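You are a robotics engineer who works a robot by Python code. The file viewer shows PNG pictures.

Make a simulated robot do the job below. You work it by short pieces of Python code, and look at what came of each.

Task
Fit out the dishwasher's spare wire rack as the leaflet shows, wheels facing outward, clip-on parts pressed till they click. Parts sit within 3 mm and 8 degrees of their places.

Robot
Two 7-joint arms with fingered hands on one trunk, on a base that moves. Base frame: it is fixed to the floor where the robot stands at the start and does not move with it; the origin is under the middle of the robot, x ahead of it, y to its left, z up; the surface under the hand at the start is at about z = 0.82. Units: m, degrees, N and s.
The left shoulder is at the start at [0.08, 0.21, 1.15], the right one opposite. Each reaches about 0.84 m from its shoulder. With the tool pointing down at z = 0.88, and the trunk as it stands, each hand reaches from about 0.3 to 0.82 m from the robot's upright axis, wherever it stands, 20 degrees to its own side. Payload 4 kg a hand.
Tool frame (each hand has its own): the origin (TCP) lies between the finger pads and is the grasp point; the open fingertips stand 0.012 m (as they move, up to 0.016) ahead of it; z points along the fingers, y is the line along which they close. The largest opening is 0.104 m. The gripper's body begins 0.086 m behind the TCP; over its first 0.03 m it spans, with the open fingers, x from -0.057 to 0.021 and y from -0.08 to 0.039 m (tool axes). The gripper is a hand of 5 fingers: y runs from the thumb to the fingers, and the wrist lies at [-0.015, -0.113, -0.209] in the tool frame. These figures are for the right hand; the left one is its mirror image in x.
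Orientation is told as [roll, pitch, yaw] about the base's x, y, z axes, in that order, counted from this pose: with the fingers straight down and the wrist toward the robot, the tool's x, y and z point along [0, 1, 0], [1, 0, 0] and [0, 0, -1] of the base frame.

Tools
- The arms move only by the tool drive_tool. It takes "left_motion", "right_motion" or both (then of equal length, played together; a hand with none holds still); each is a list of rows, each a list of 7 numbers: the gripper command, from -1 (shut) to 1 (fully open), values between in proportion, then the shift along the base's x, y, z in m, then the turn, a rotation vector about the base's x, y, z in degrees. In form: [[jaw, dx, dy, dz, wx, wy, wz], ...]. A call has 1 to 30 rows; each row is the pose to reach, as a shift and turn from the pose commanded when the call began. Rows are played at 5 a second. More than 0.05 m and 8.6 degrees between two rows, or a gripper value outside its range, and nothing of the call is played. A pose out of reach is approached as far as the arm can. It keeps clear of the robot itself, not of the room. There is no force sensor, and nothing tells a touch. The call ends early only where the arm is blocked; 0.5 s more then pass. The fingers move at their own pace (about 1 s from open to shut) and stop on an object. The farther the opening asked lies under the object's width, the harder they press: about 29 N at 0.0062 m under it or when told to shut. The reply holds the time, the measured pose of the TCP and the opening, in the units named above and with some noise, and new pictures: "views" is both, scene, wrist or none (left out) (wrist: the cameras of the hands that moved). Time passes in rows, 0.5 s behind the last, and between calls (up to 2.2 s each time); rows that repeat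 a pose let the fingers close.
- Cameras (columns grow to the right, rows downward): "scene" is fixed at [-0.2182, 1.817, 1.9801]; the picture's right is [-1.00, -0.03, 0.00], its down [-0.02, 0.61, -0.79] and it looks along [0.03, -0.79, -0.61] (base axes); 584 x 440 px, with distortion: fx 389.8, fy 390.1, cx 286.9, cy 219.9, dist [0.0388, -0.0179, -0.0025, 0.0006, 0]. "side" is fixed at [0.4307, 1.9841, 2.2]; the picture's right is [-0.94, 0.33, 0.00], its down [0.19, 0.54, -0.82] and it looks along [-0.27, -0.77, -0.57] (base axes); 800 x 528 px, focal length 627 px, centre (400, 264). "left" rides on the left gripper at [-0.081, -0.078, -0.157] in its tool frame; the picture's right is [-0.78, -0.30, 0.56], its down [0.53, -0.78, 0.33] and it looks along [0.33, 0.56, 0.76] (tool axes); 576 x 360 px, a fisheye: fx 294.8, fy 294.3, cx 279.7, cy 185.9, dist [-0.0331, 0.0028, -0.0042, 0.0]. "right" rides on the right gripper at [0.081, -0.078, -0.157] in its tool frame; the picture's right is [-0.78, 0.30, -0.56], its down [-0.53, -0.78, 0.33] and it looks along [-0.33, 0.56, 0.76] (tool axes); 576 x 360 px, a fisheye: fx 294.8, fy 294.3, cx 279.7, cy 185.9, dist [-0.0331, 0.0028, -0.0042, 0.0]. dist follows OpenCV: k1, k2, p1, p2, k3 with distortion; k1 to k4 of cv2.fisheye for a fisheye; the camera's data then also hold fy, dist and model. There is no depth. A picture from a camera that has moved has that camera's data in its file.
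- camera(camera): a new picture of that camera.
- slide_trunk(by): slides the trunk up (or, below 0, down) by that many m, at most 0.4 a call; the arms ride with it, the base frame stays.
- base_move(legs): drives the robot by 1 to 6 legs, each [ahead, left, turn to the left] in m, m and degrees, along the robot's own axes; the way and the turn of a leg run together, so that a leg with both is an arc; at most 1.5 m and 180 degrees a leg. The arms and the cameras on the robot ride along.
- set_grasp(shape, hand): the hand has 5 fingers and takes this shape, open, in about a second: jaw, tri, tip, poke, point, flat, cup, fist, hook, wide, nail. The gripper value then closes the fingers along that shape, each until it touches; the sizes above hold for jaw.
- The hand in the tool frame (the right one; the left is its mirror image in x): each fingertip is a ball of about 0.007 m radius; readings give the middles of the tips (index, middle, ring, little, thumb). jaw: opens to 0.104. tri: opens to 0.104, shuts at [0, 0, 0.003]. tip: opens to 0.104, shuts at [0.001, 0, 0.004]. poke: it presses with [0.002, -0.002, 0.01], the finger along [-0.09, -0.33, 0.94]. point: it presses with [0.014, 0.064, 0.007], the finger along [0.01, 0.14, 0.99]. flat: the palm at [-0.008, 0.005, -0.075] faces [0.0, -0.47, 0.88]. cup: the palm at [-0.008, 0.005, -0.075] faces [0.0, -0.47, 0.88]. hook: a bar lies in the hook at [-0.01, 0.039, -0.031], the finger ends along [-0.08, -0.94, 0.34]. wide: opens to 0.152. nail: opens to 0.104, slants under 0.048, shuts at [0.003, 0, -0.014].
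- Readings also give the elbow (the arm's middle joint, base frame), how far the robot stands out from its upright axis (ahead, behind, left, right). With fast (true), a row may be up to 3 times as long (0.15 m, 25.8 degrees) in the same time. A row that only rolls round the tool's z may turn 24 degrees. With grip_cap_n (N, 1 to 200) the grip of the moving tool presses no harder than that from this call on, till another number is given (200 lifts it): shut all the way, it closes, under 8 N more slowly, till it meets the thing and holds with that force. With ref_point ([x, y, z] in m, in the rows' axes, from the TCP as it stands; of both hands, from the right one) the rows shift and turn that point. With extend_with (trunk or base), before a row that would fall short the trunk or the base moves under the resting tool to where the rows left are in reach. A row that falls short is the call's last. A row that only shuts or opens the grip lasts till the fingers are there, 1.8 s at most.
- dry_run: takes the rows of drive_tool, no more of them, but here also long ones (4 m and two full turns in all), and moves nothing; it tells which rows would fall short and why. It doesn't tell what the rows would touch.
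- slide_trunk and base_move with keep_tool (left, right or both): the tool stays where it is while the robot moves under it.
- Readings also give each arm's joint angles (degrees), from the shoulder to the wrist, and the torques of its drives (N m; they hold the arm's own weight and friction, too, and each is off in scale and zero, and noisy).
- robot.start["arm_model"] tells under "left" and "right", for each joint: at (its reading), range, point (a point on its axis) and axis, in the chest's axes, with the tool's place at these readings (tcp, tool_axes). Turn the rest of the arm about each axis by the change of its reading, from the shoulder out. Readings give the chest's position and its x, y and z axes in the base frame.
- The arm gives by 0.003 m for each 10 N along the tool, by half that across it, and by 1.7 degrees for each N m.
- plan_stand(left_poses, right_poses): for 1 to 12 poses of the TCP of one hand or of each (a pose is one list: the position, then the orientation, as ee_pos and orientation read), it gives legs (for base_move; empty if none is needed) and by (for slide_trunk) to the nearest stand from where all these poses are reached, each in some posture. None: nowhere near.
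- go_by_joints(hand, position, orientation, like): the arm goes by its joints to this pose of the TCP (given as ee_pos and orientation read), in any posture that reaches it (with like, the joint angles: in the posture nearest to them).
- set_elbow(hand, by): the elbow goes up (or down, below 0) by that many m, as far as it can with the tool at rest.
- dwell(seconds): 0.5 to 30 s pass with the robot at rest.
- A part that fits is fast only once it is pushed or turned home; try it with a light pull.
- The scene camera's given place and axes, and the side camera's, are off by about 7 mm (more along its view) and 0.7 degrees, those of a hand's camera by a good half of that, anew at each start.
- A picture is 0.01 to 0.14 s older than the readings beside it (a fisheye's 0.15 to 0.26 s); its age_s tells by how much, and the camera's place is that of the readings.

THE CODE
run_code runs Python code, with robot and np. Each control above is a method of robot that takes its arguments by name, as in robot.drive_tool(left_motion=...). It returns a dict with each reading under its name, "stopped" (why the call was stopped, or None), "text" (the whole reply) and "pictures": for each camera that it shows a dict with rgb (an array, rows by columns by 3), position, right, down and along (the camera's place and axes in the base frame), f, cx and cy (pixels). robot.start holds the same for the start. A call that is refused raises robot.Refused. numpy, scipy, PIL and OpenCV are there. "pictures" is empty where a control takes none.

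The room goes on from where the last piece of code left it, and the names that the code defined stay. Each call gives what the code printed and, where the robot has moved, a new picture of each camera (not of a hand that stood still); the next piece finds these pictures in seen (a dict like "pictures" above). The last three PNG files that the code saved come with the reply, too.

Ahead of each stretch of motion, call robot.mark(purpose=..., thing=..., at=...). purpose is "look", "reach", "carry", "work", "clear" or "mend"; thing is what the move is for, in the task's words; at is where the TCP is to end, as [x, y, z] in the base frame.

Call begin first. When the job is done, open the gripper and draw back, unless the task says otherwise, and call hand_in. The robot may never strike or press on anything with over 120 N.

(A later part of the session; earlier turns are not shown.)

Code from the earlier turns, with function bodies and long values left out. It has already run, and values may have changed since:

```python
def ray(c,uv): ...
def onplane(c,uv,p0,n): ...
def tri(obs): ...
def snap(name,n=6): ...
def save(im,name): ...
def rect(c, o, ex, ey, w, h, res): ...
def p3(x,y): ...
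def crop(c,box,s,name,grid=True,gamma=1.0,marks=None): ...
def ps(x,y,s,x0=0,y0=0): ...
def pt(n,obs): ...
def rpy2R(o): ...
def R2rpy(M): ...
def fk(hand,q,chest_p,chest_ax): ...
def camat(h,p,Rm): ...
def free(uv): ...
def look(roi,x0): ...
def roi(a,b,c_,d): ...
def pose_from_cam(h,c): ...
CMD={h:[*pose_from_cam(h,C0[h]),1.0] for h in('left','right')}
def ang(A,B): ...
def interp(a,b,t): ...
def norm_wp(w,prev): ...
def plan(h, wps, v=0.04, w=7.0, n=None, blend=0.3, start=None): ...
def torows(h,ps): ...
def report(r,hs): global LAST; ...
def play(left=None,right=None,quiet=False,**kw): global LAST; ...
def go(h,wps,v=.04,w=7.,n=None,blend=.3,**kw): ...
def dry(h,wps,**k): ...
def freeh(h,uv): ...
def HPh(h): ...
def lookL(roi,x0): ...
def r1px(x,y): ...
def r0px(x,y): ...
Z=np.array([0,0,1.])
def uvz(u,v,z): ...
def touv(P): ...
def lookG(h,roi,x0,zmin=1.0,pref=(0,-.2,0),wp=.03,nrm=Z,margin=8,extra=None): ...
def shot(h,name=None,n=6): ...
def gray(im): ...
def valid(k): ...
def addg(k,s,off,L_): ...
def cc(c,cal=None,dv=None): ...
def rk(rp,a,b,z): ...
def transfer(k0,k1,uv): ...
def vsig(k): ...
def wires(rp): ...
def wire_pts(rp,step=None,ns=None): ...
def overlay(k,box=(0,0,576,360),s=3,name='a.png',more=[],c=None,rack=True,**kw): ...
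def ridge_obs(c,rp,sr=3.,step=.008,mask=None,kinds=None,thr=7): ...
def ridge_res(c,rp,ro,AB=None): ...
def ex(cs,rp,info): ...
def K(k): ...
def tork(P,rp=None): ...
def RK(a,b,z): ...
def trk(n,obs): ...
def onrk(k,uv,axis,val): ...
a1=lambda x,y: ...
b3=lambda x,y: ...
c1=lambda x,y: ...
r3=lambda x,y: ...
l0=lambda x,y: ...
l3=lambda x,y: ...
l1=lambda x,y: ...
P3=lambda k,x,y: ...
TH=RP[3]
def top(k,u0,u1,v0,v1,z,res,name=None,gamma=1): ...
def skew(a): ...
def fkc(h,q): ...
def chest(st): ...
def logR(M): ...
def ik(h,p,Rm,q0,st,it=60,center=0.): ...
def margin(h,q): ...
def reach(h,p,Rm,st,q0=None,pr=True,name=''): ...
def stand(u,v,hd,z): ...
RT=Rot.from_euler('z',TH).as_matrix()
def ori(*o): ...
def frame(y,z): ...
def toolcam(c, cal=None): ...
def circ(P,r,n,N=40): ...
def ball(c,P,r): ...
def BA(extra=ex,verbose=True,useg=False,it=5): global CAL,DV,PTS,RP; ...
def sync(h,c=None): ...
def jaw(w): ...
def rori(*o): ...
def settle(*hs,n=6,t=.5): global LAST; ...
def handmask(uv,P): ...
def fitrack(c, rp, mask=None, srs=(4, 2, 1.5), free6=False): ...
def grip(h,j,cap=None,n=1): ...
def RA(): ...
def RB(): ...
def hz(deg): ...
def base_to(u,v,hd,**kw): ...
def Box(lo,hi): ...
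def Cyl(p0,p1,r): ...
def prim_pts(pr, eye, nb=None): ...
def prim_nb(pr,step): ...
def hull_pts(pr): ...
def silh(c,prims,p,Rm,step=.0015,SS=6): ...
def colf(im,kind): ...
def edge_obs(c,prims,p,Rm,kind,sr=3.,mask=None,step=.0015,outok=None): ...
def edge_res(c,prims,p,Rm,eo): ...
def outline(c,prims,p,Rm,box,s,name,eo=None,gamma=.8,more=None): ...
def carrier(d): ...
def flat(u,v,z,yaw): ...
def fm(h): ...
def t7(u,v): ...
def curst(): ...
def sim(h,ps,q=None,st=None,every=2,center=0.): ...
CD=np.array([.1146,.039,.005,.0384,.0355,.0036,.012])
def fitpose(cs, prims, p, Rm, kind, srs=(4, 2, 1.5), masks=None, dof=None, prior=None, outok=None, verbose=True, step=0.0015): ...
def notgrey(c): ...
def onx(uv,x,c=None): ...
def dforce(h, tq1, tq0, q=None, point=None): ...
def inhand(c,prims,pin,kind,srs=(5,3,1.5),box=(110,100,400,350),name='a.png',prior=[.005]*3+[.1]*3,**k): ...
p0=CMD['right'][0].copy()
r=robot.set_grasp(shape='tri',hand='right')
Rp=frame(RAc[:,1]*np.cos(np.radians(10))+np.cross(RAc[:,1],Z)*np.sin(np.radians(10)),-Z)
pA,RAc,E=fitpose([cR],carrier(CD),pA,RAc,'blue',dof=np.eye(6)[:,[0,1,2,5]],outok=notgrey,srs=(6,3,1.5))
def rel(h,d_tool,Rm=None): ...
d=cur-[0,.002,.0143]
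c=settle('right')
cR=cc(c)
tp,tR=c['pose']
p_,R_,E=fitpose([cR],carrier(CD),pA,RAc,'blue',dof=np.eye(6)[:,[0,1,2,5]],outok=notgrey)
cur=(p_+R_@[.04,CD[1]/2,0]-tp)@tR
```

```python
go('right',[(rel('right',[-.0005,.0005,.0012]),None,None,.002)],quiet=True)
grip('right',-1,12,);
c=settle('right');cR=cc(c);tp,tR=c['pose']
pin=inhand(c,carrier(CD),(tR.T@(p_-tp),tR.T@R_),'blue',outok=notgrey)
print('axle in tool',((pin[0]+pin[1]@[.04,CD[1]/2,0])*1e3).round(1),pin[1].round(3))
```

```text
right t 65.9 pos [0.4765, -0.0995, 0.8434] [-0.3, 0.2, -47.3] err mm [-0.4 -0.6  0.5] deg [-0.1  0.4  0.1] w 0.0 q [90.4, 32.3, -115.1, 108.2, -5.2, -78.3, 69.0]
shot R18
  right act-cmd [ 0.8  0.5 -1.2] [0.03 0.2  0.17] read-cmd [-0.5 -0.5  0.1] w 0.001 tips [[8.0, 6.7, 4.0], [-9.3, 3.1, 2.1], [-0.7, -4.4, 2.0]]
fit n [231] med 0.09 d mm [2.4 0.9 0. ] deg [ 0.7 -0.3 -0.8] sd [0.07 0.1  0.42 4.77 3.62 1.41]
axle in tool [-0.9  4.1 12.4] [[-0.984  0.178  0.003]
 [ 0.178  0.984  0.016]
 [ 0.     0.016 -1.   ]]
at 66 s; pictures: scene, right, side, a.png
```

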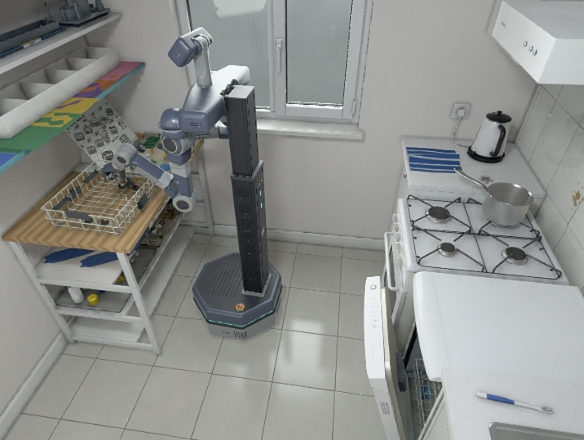

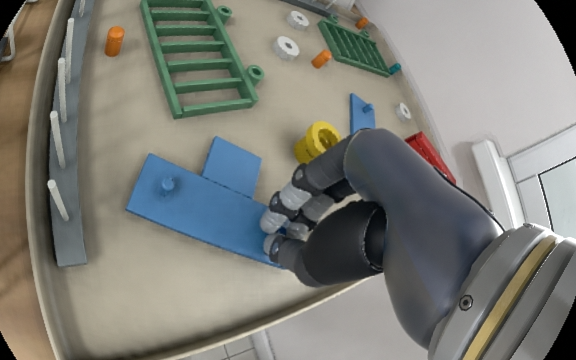

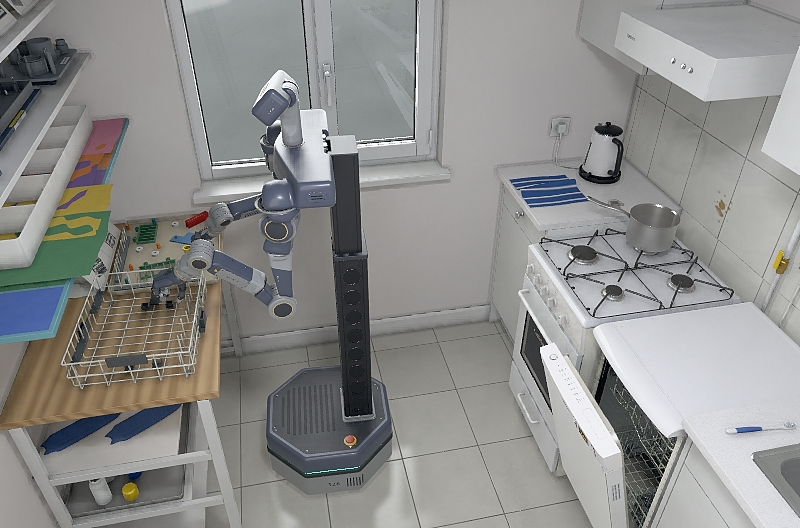

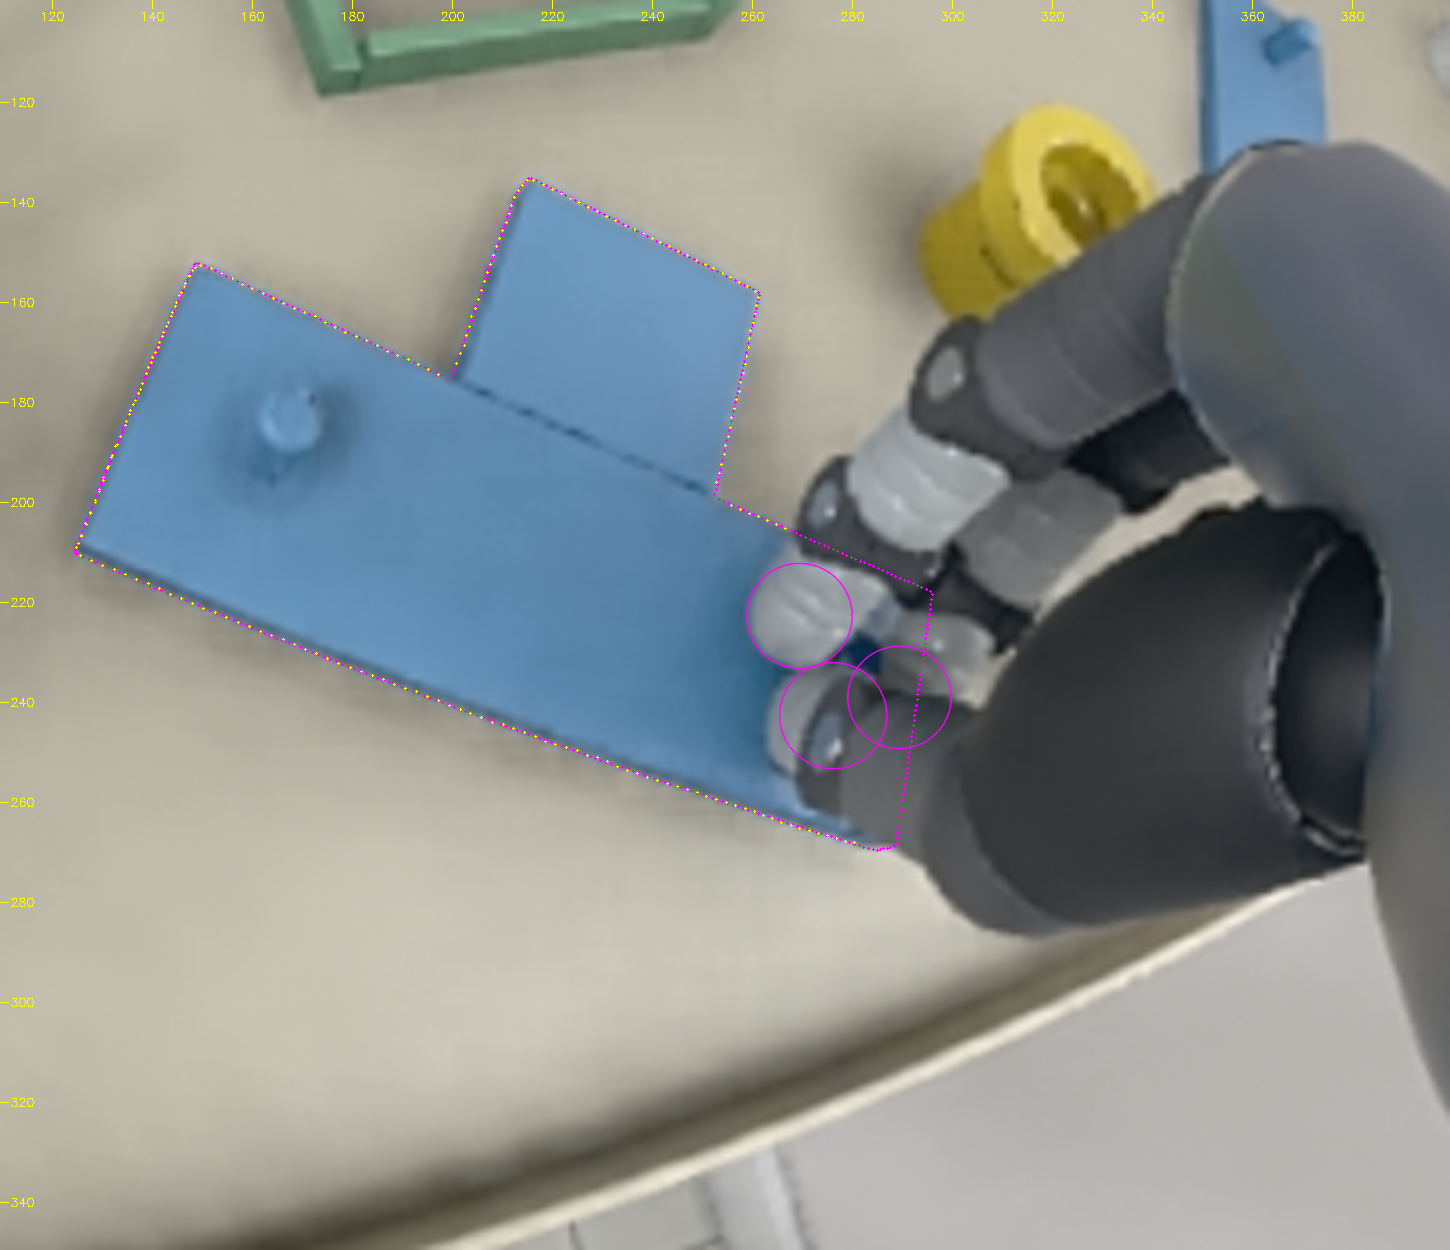

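```python
robot.mark(purpose='carry',thing='first wheel carrier',at=RK(-.2,.04,.081).tolist())
go('right',[(CMD['right'][0]+[0,0,.03],None,-1,.008)],quiet=True)
c=settle('right')
pin=inhand(c,carrier(CD),pin,'blue',outok=notgrey,srs=(8,5,3,1.5))
print('axle in tool',((pin[0]+pin[1]@[.04,CD[1]/2,0])*1e3).round(1),pin[1].round(3))
```

```text
shot R19
  right act-cmd [-0.2 -0.5 -2.1] [-0.08  0.27  0.21] read-cmd [-1.8  0.3 -1.5] w 0.0001 tips [[8.0, 3.2, 3.5], [-10.8, 0.9, 2.0], [-0.2, 1.0, 0.2]]
fit n [253] med 0.10 d mm [ 0.9 10.  30.3] deg [-0.8  0.6  3.6] sd [0.08 0.1  0.34 3.93 4.54 1.71]
axle in tool [-1.6 11.8 42.7] [[-0.993  0.115 -0.007]
 [ 0.115  0.993  0.002]
 [ 0.008  0.001 -1.   ]]
at 69 s; pictures: scene, right, side, a.png
```

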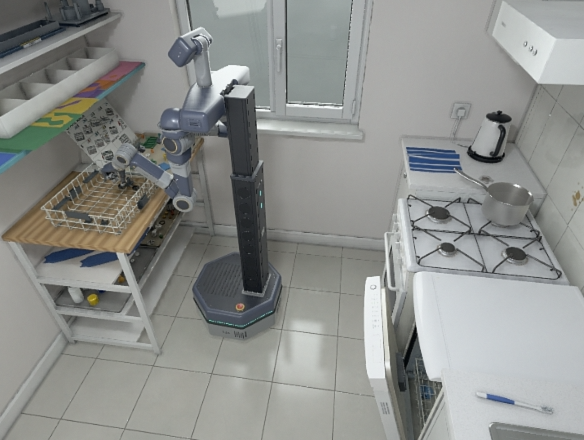

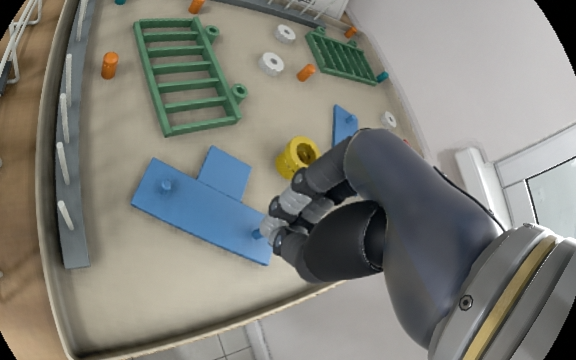

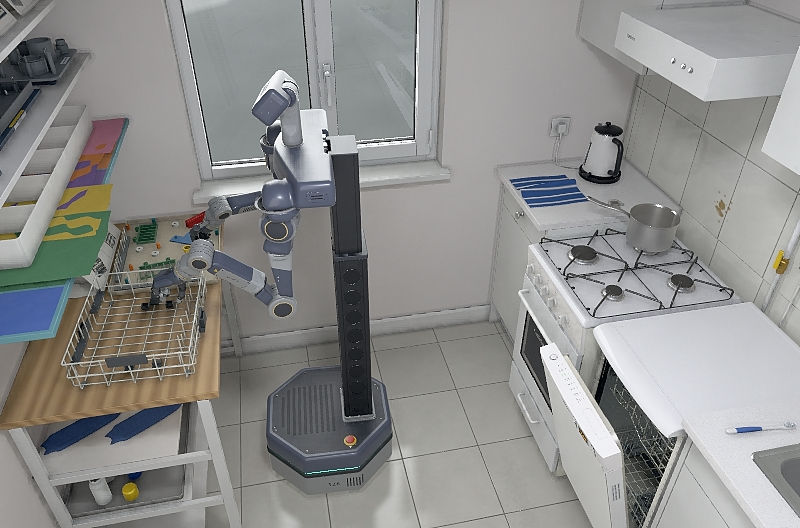

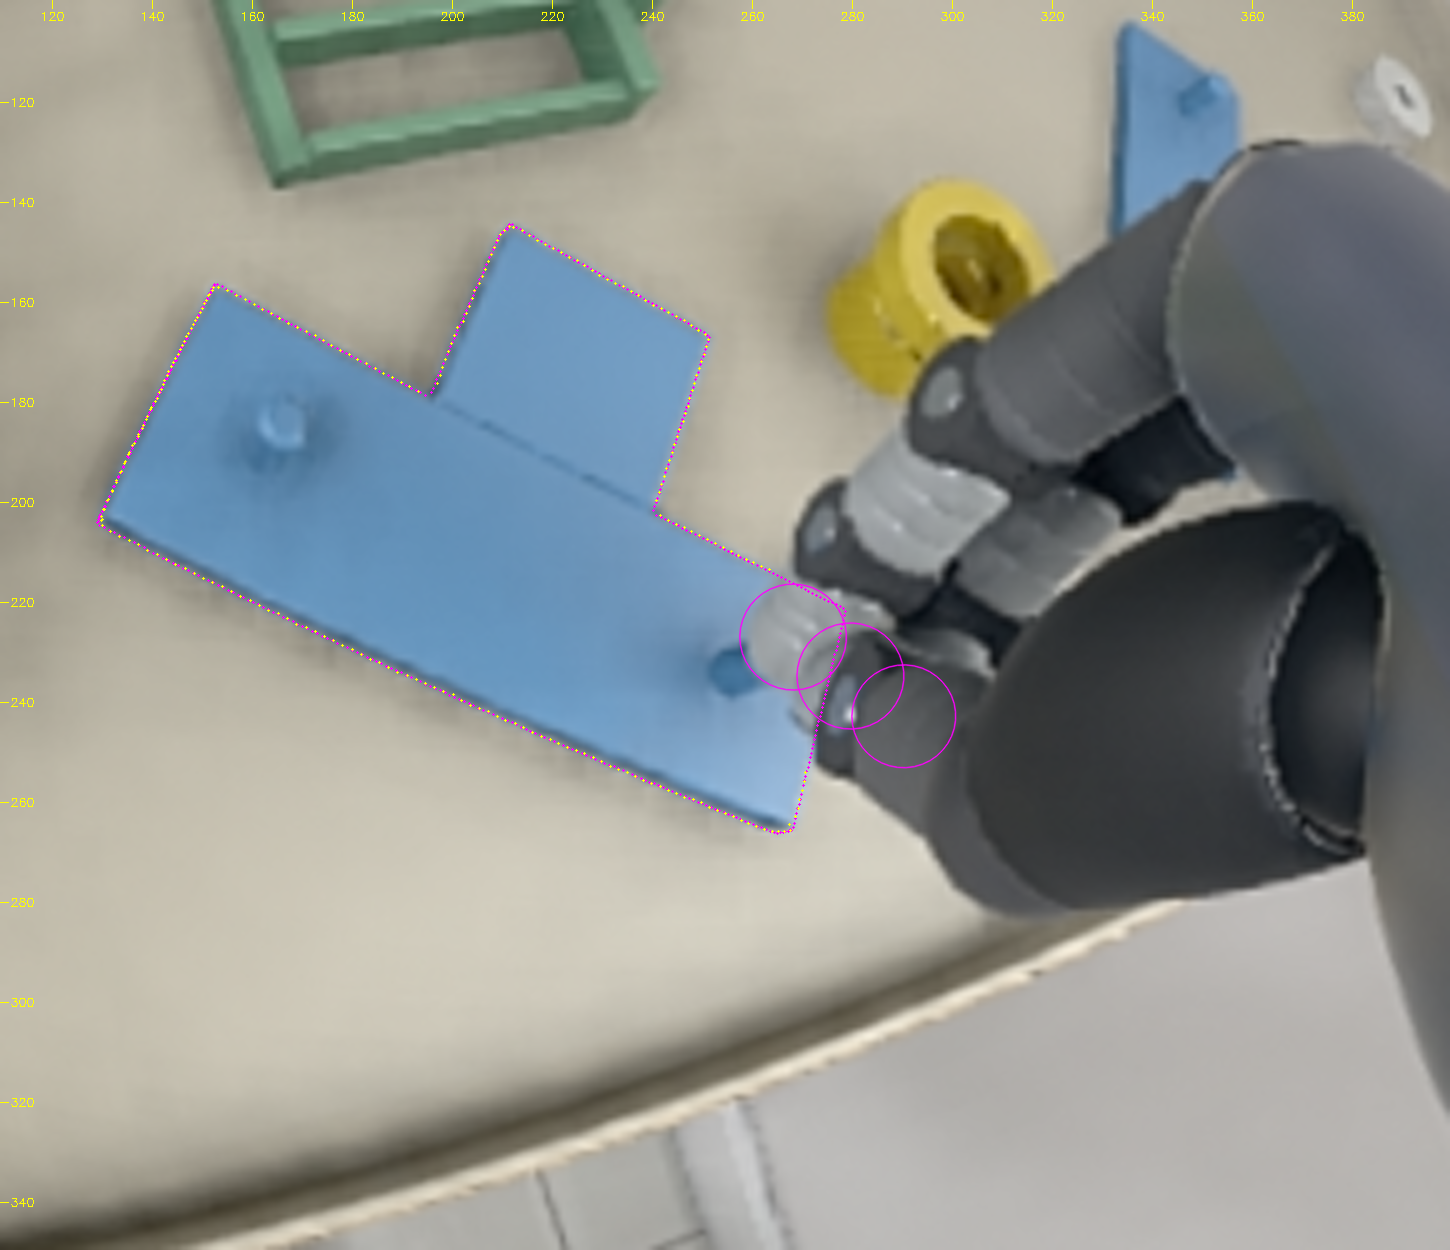

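```python
tp,tR=c['pose'];pA,RAc=tp+tR@pin[0],tR@pin[1]
pA,RAc=flat(*touv(pA)[:2],.829,np.arctan2(RAc[1,0],RAc[0,0])-TH)
def axle_grasp(p,Rc):
    yv=Rc@[-.04,.0087,0];return p+Rc@[.04,CD[1]/2,0],frame(yv,-Z)
axp,Rp=axle_grasp(pA,RAc);print(touv(axp),R2rpy(RT.T@Rp))
robot.mark(purpose='mend',thing='first wheel carrier (slipped from three fingers): tip pinch on its axle',at=(axp+[0,0,.013]).tolist())
go('right',[(axp+[0,0,.06],interp([0,CMD['right'][1],0],[0,Rp,0],.75)[1],jaw(.03)),(axp+[0,0,.05],Rp,jaw(.04))],w=8)
r=robot.set_grasp(shape='tip',hand='right');CMD['right'][2]=1;LAST=r;print(r['right_fingertips'])
go('right',[(axp+[0,0,.03],Rp,jaw(.02),.01)],n=5)
c=settle('right');cR=cc(c);tp,tR=c['pose']
pA,RAc,E=fitpose([cR],carrier(CD),pA,RAc,'blue',dof=np.eye(6)[:,[0,1,2,5]],outok=notgrey,srs=(6,3,1.5))
print('axle in tool',((pA+RAc@[.04,CD[1]/2,0]-tp)@tR*1e3).round(1),c['tips'])
outline(cR,carrier(CD),pA,RAc,(160,110,400,320),5,'a.png',E[0],more=[ball(cR,tp+tR@t,.007) for t in c['tips'][[0,1,4]]]+[circ(pA+RAc@[s*.04,.02,h],.0036,Z) for s in(-1,1) for h in(0,.012)])
```

```text
[ 0.49225942 -0.05624117  0.829     ] [ 0.          0.         43.36676366]
right t 71.8 pos [0.4826, -0.1102, 0.8782] [0.0, 0.0, 37.5] err mm [-0.7 -1.1 -0.8] deg [0.  0.  0.3] w 0.0399 q [80.3, 76.5, -117.2, 96.1, 99.7, -34.3, -44.4]
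[[0.0, 0.054, 0.0041], [-0.0089, -0.0039, -0.0442], [-0.0247, -0.007, -0.056], [-0.0352, -0.0077, -0.0624], [-0.0004, -0.0589, 0.0014]]
right t 75.0 pos [0.4832, -0.1114, 0.8595] [0.1, 0.0, 37.6] err mm [-0.1 -2.3  0.5] deg [0.1 0.1 0.4] w 0.0204 q [79.9, 73.6, -118.2, 93.5, 98.7, -33.5, -46.2]
shot R20
  right act-cmd [-0.4 -2.1  0.1] [ 0.05 -0.03  0.35] read-cmd [-0.4 -2.4  0.7] w 0.0191 tips [[0.1, 16.4, 4.8], [-9.0, -3.6, -47.0], [-0.5, -17.5, 2.2]]
fit n [177] med 0.11 d mm [ 0.7  0.2 -0.1] deg [ 0.   0.  -0.1] sd [0.22 0.1  0.26 1.04]
axle in tool [ 1.2  2.2 30.2] [[ 0.0001  0.0164  0.0048]
 [-0.009  -0.0036 -0.047 ]
 [-0.0245 -0.0066 -0.0556]
 [-0.0352 -0.0075 -0.0621]
 [-0.0005 -0.0175  0.0022]]
at 76 s; pictures: scene, right, side, a.png
```

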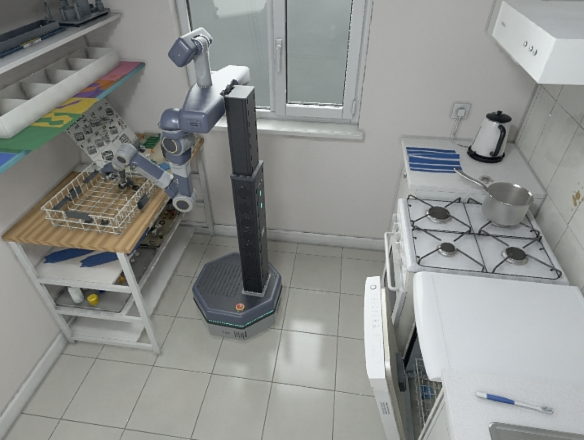

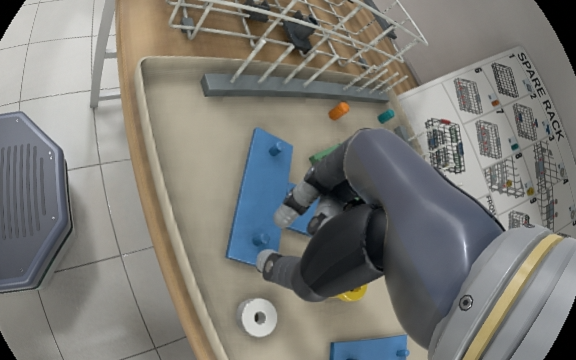

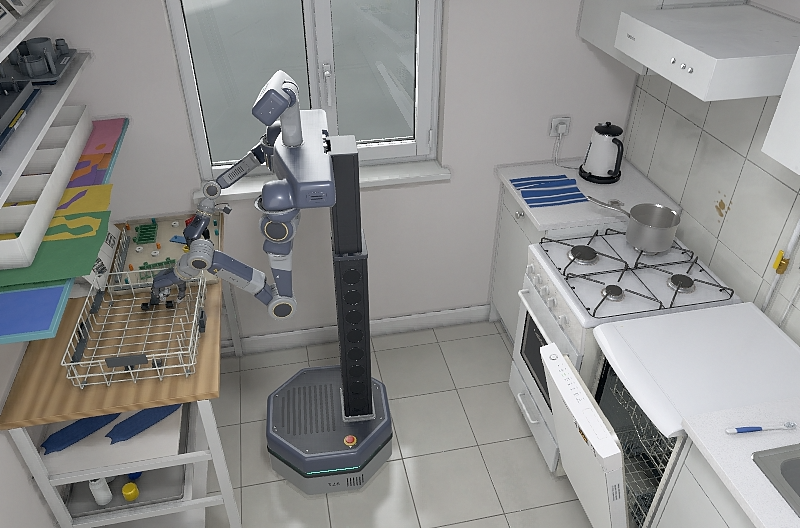

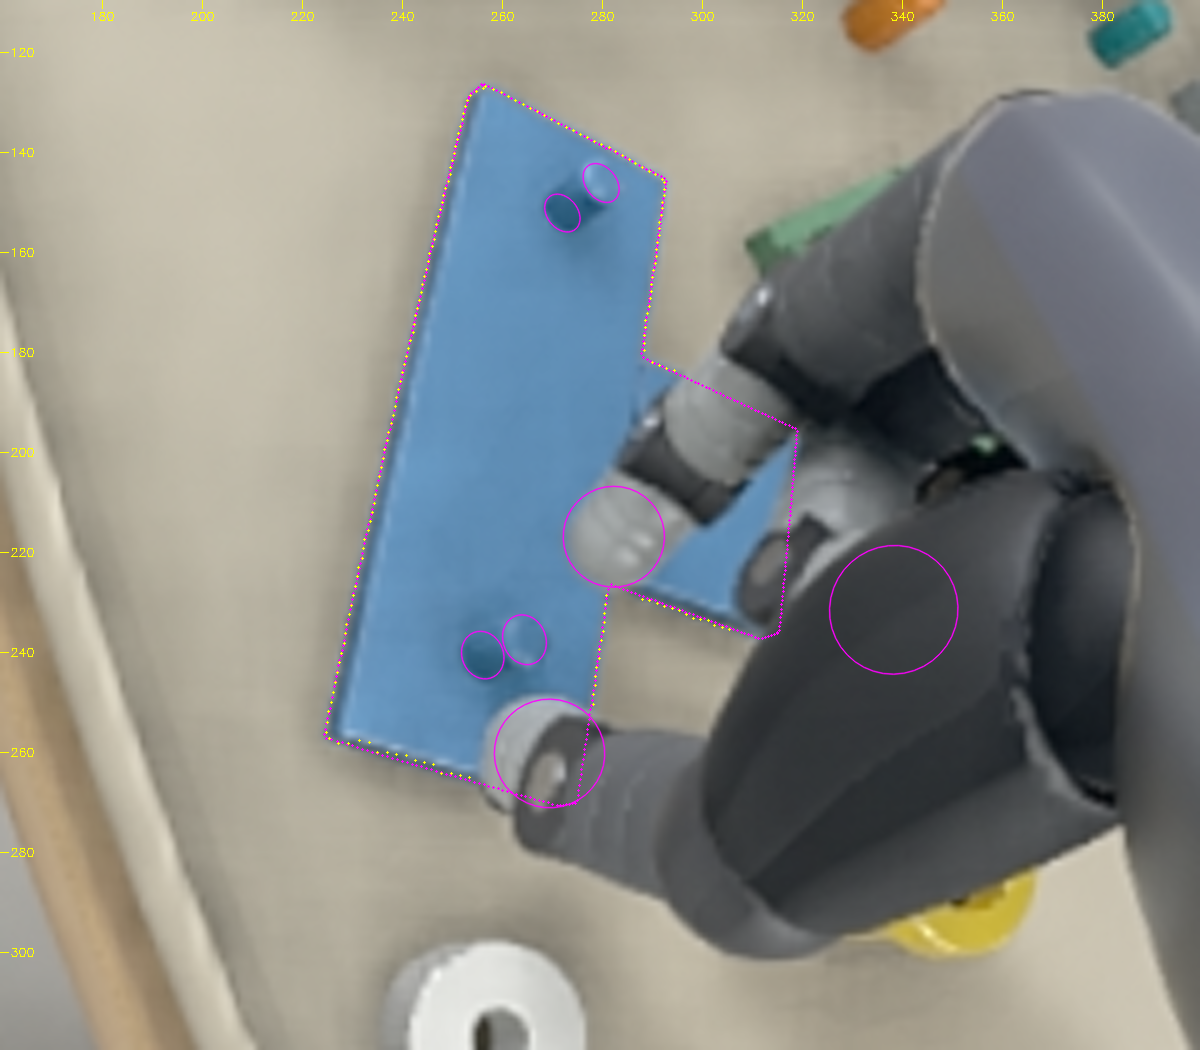

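```python
def measA(c,p,Rm,srs=(3,1.5)):
    cR=cc(c);tp,tR=c['pose'];p,Rm,E=fitpose([cR],carrier(CD),p,Rm,'blue',dof=np.eye(6)[:,[0,1,2,5]],outok=notgrey,srs=srs,prior=[.003,.003,.001,.02])
    cur=(p+Rm@[.04,CD[1]/2,0]-tp)@tR;print('axle in tool',(cur*1e3).round(1));return p,Rm,cur
cur=(pA+RAc@[.04,CD[1]/2,0]-tp)@tR;TG=np.array([0,.0005,.0128]);d=cur-TG
go('right',[(rel('right',[d[0],d[1],.004]),None,jaw(.016),.006),(rel('right',d),None,jaw(.016),.005)],quiet=True)
c=settle('right');p_,R_,cur=measA(c,pA,RAc);d=cur-TG
if abs(d[0])>.0006 or abs(d[2])>.0005:
    go('right',[(rel('right',d),None,None,.002)],quiet=True);c=settle('right');p_,R_,cur=measA(c,pA,RAc)
grip('right',-1,12)
tp,tR=c['pose'];c=settle('right')
pin=inhand(c,carrier(CD),(tR.T@(p_-tp),tR.T@R_),'blue',outok=notgrey,box=(180,110,400,320))
print('axle in tool',((pin[0]+pin[1]@[.04,CD[1]/2,0])*1e3).round(1),pin[1].round(3))
```

```text
shot R21
  right act-cmd [-0.1 -0.6  0.6] [-0.01 -0.04  0.33] read-cmd [-1.7 -1.   0.5] w 0.0183 tips [[0.1, 15.0, 2.5], [-8.5, -4.1, -47.6], [0.1, -14.2, 3.3]]
fit n [157] med 0.09 d mm [ 0.8 -0.2 -0.4] deg [0.  0.  0.1] sd [0.18 0.08 0.21 1.  ]
axle in tool [-1.6 -0.1 13.7]
shot R22
  right act-cmd [-0.5  0.3  2.9] [ 0.05 -0.09  0.36] read-cmd [-0.5 -0.7  1.6] w 0.0132 tips [[0.1, 14.7, 3.8], [-8.5, -4.1, -47.6], [0.3, -16.0, 2.6]]
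fit n [159] med 0.10 d mm [0.7 0.2 0.8] deg [0.  0.  0.1] sd [0.2  0.09 0.22 1.  ]
axle in tool [-0.7  0.4 13.8]
right t 79.8 pos [0.4841, -0.1087, 0.8425] [0.1, -0.2, 37.5] err mm [-0.3  0.1  1.8] deg [ 0.2 -0.1  0.3] w 0.0028 q [79.3, 71.4, -119.4, 91.2, 98.6, -32.1, -47.9]
shot R23
  right act-cmd [ 0.7 -0.4  1.5] [ 0.   -0.06  0.27] read-cmd [-0.8 -1.9  1.5] w 0.0032 tips [[4.7, 6.2, 4.1], [-8.9, -3.6, -51.5], [-0.2, -10.8, 3.1]]
fit n [165] med 0.10 d mm [ 2.1 -2.2 -0.3] deg [ 0.2  0.2 -0.5] sd [0.2  0.23 0.57 6.05 4.74 2.6 ]
axle in tool [ 1.1 -1.5 13.5] [[-0.216 -0.976 -0.004]
 [-0.976  0.216  0.005]
 [-0.004  0.005 -1.   ]]
at 80 s; pictures: scene, right, side, a.png
```

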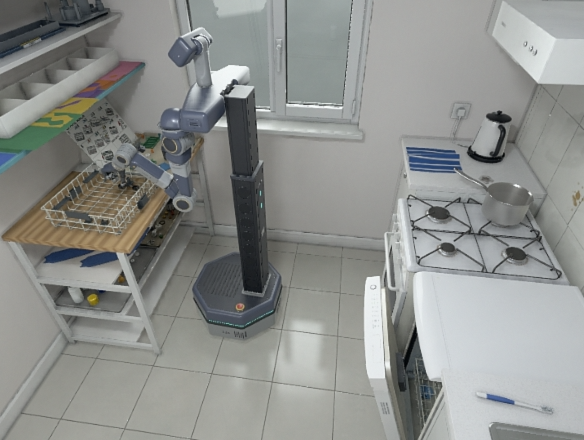

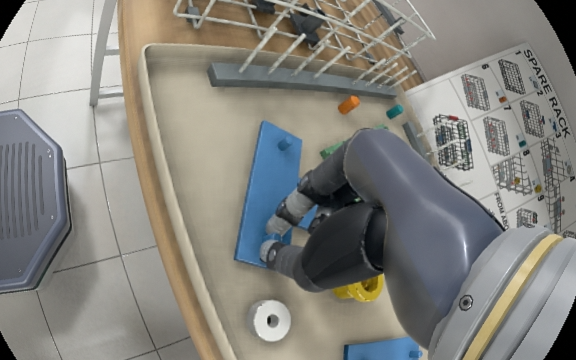

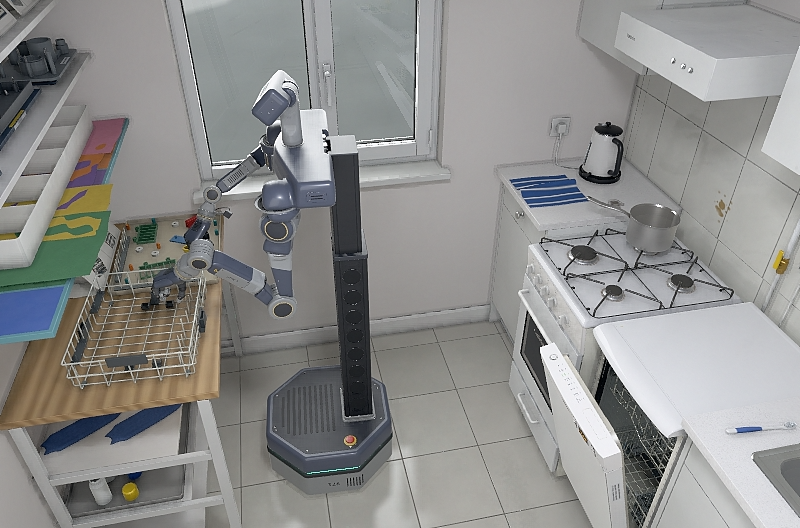

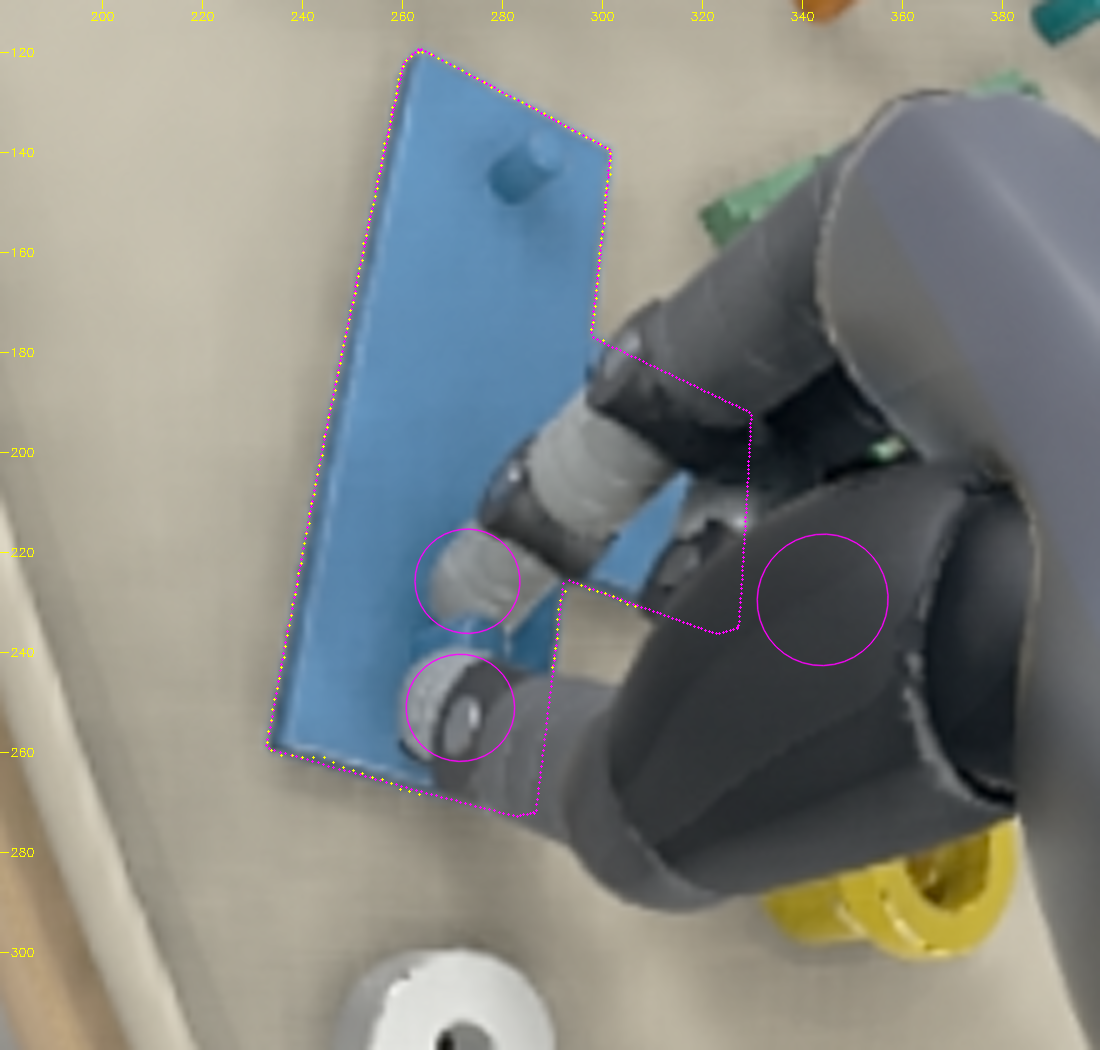

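```python
robot.mark(purpose='carry',thing='first wheel carrier',at=uvz(.52,.08,1.0).tolist())
go('right',[(CMD['right'][0]+[0,0,.03],None,-1,.008)],quiet=True)
c=settle('right')
pin=inhand(c,carrier(CD),pin,'blue',outok=notgrey,srs=(8,5,3,1.5),box=(160,90,400,320))
print('axle in tool',((pin[0]+pin[1]@[.04,CD[1]/2,0])*1e3).round(1),pin[1].round(3))
```

```text
shot R24
  right act-cmd [-0.2 -1.4 -0.2] [-0.03  0.01  0.33] read-cmd [-2.7 -0.8 -1.1] w 0.0019 tips [[2.4, 3.2, 2.7], [-9.0, -2.2, -59.0], [0.9, -7.5, 1.4]]
fit n [184] med 0.10 d mm [-2.7  2.8 27.8] deg [ 0.3 -0.5  1.9] sd [0.19 0.19 0.62 6.67 4.5  2.56]
axle in tool [-0.5  0.5 40.9] [[-0.184 -0.983  0.005]
 [-0.983  0.184  0.01 ]
 [-0.01  -0.003 -1.   ]]
at 83 s; pictures: scene, right, side, a.png
```

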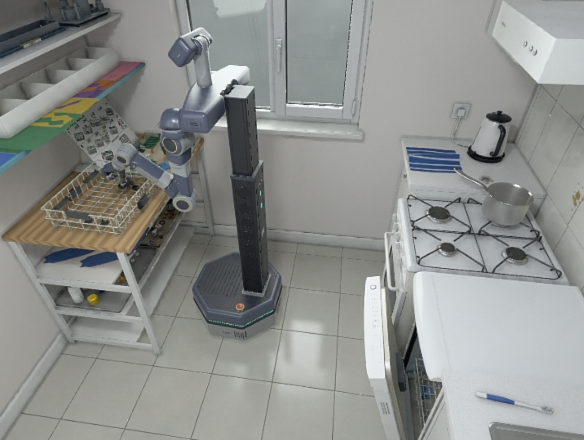

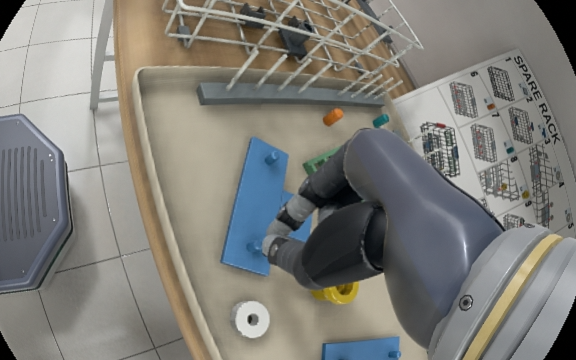

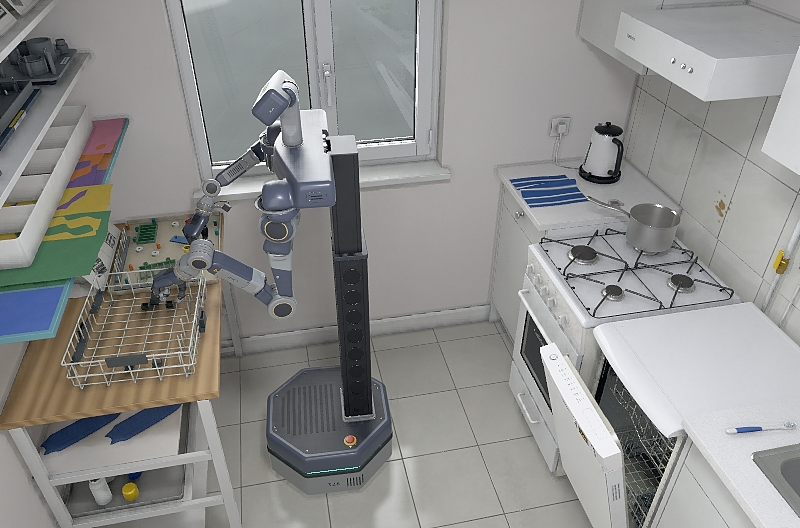

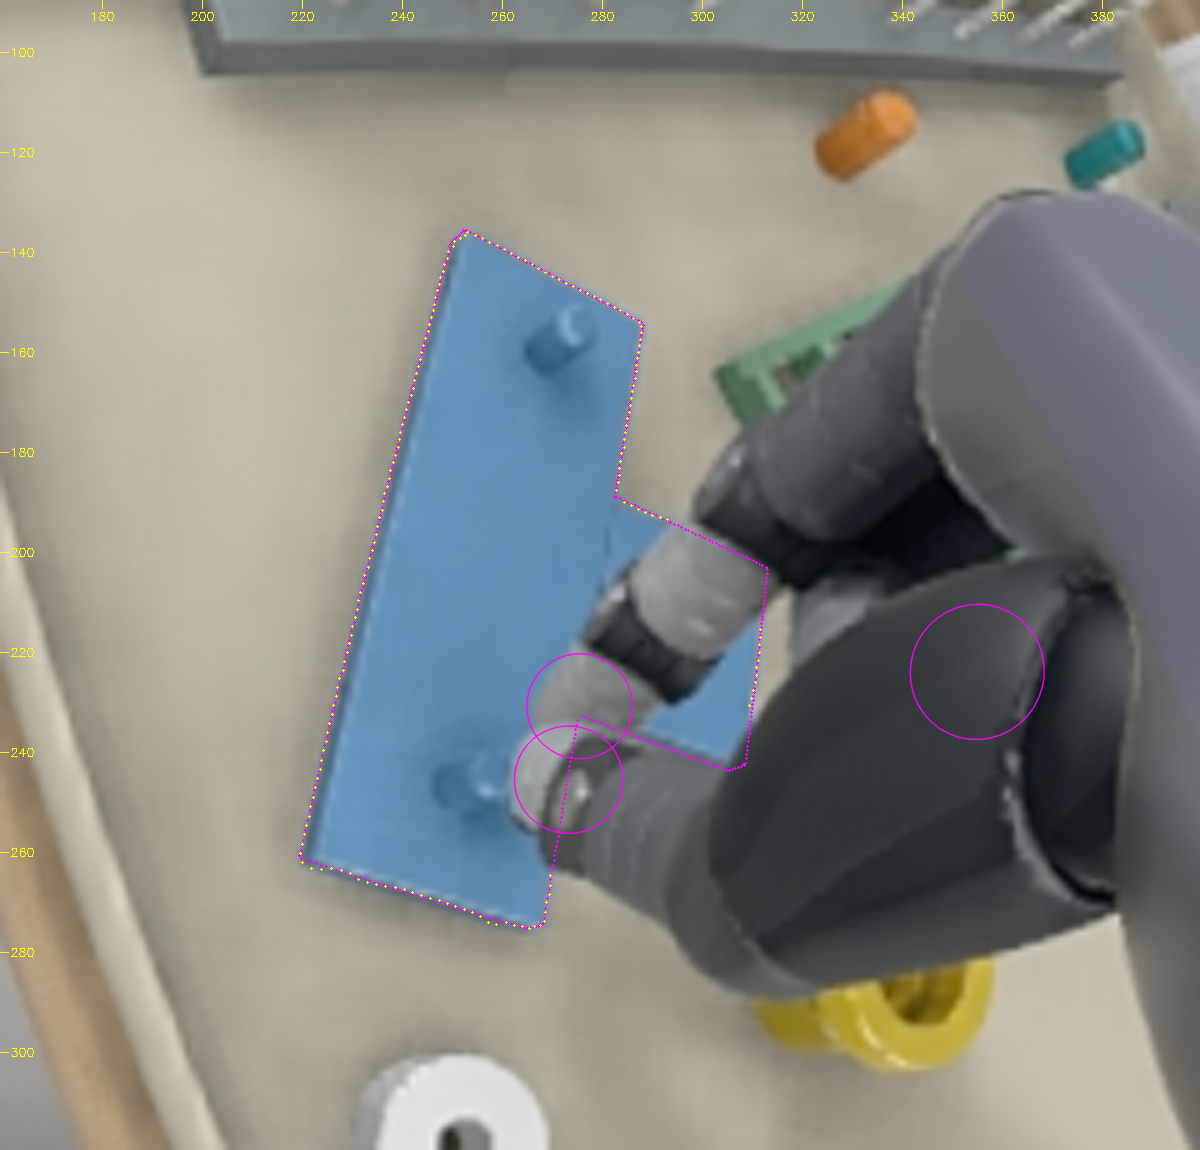

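```python
tp,tR=c['pose'];pA,RAc=tp+tR@pin[0],tR@pin[1]
pA,RAc=flat(*touv(pA)[:2],.829,np.arctan2(RAc[1,0],RAc[0,0])-TH)
MID=np.array([0,CD[1]/2,0])
mid=pA+RAc@MID;Rp=frame(-RAc[:,0],-Z);print(touv(mid),R2rpy(RT.T@Rp))
robot.mark(purpose='mend',thing='first wheel carrier (one axle slips): span both axles',at=(mid+[0,0,.0125]).tolist())
go('right',[(mid+[0,0,.04],Rp,jaw(.095),.015),(mid+[0,0,.03],Rp,jaw(.094),.01)],n=7)
c=settle('right');cR=cc(c);tp,tR=c['pose']
pA,RAc,E=fitpose([cR],carrier(CD),pA,RAc,'blue',dof=np.eye(6)[:,[0,1,2,5]],outok=notgrey,srs=(6,3,1.5))
print('axles in tool',[((pA+RAc@[s*.04,CD[1]/2,0]-tp)@tR*1e3).round(1) for s in(1,-1)],c['tips'])
outline(cR,carrier(CD),pA,RAc,(160,120,400,350),5,'a.png',E[0],more=[ball(cR,tp+tR@t,.007) for t in c['tips'][[0,1,4]]]+[circ(pA+RAc@[s*.04,.02,h],.0036,Z) for s in(-1,1) for h in(0,.012)])
crop(cR,(215,265,285,345),14,'b.png',gamma=.8)
```

```text
[ 0.51730903 -0.0247054   0.829     ] [ 0.          0.         54.30335966]
right t 84.4 pos [0.5103, -0.081, 0.8577] [0.0, 0.1, 48.5] err mm [-1.3 -0.5 -1.3] deg [-0.1  0.1  0.4] w 0.0932 q [71.7, 71.1, -113.7, 88.3, 102.5, -39.9, -55.2]
shot R25
  right act-cmd [-1.5  0.2  0.6] [ 0.02 -0.14  0.33] read-cmd [-1.3 -0.5 -1.1] w 0.0935 tips [[-0.3, 54.0, 4.2], [-7.8, -3.8, -46.9], [-0.2, -55.6, 3.3]]
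fit n [168] med 0.11 d mm [-0.8  1.8 -0.4] deg [0.  0.  0.2] sd [0.12 0.06 0.18 1.05]
axles in tool [array([  0.7, -38.3,  30.9]), array([ 0.5, 41.7, 31. ])] [[-0.0003  0.054   0.0042]
 [-0.0078 -0.0038 -0.0469]
 [-0.025  -0.0061 -0.055 ]
 [-0.0366 -0.0081 -0.0626]
 [-0.0002 -0.0556  0.0033]]
at 85 s; pictures: scene, right, side, a.png, b.png
```

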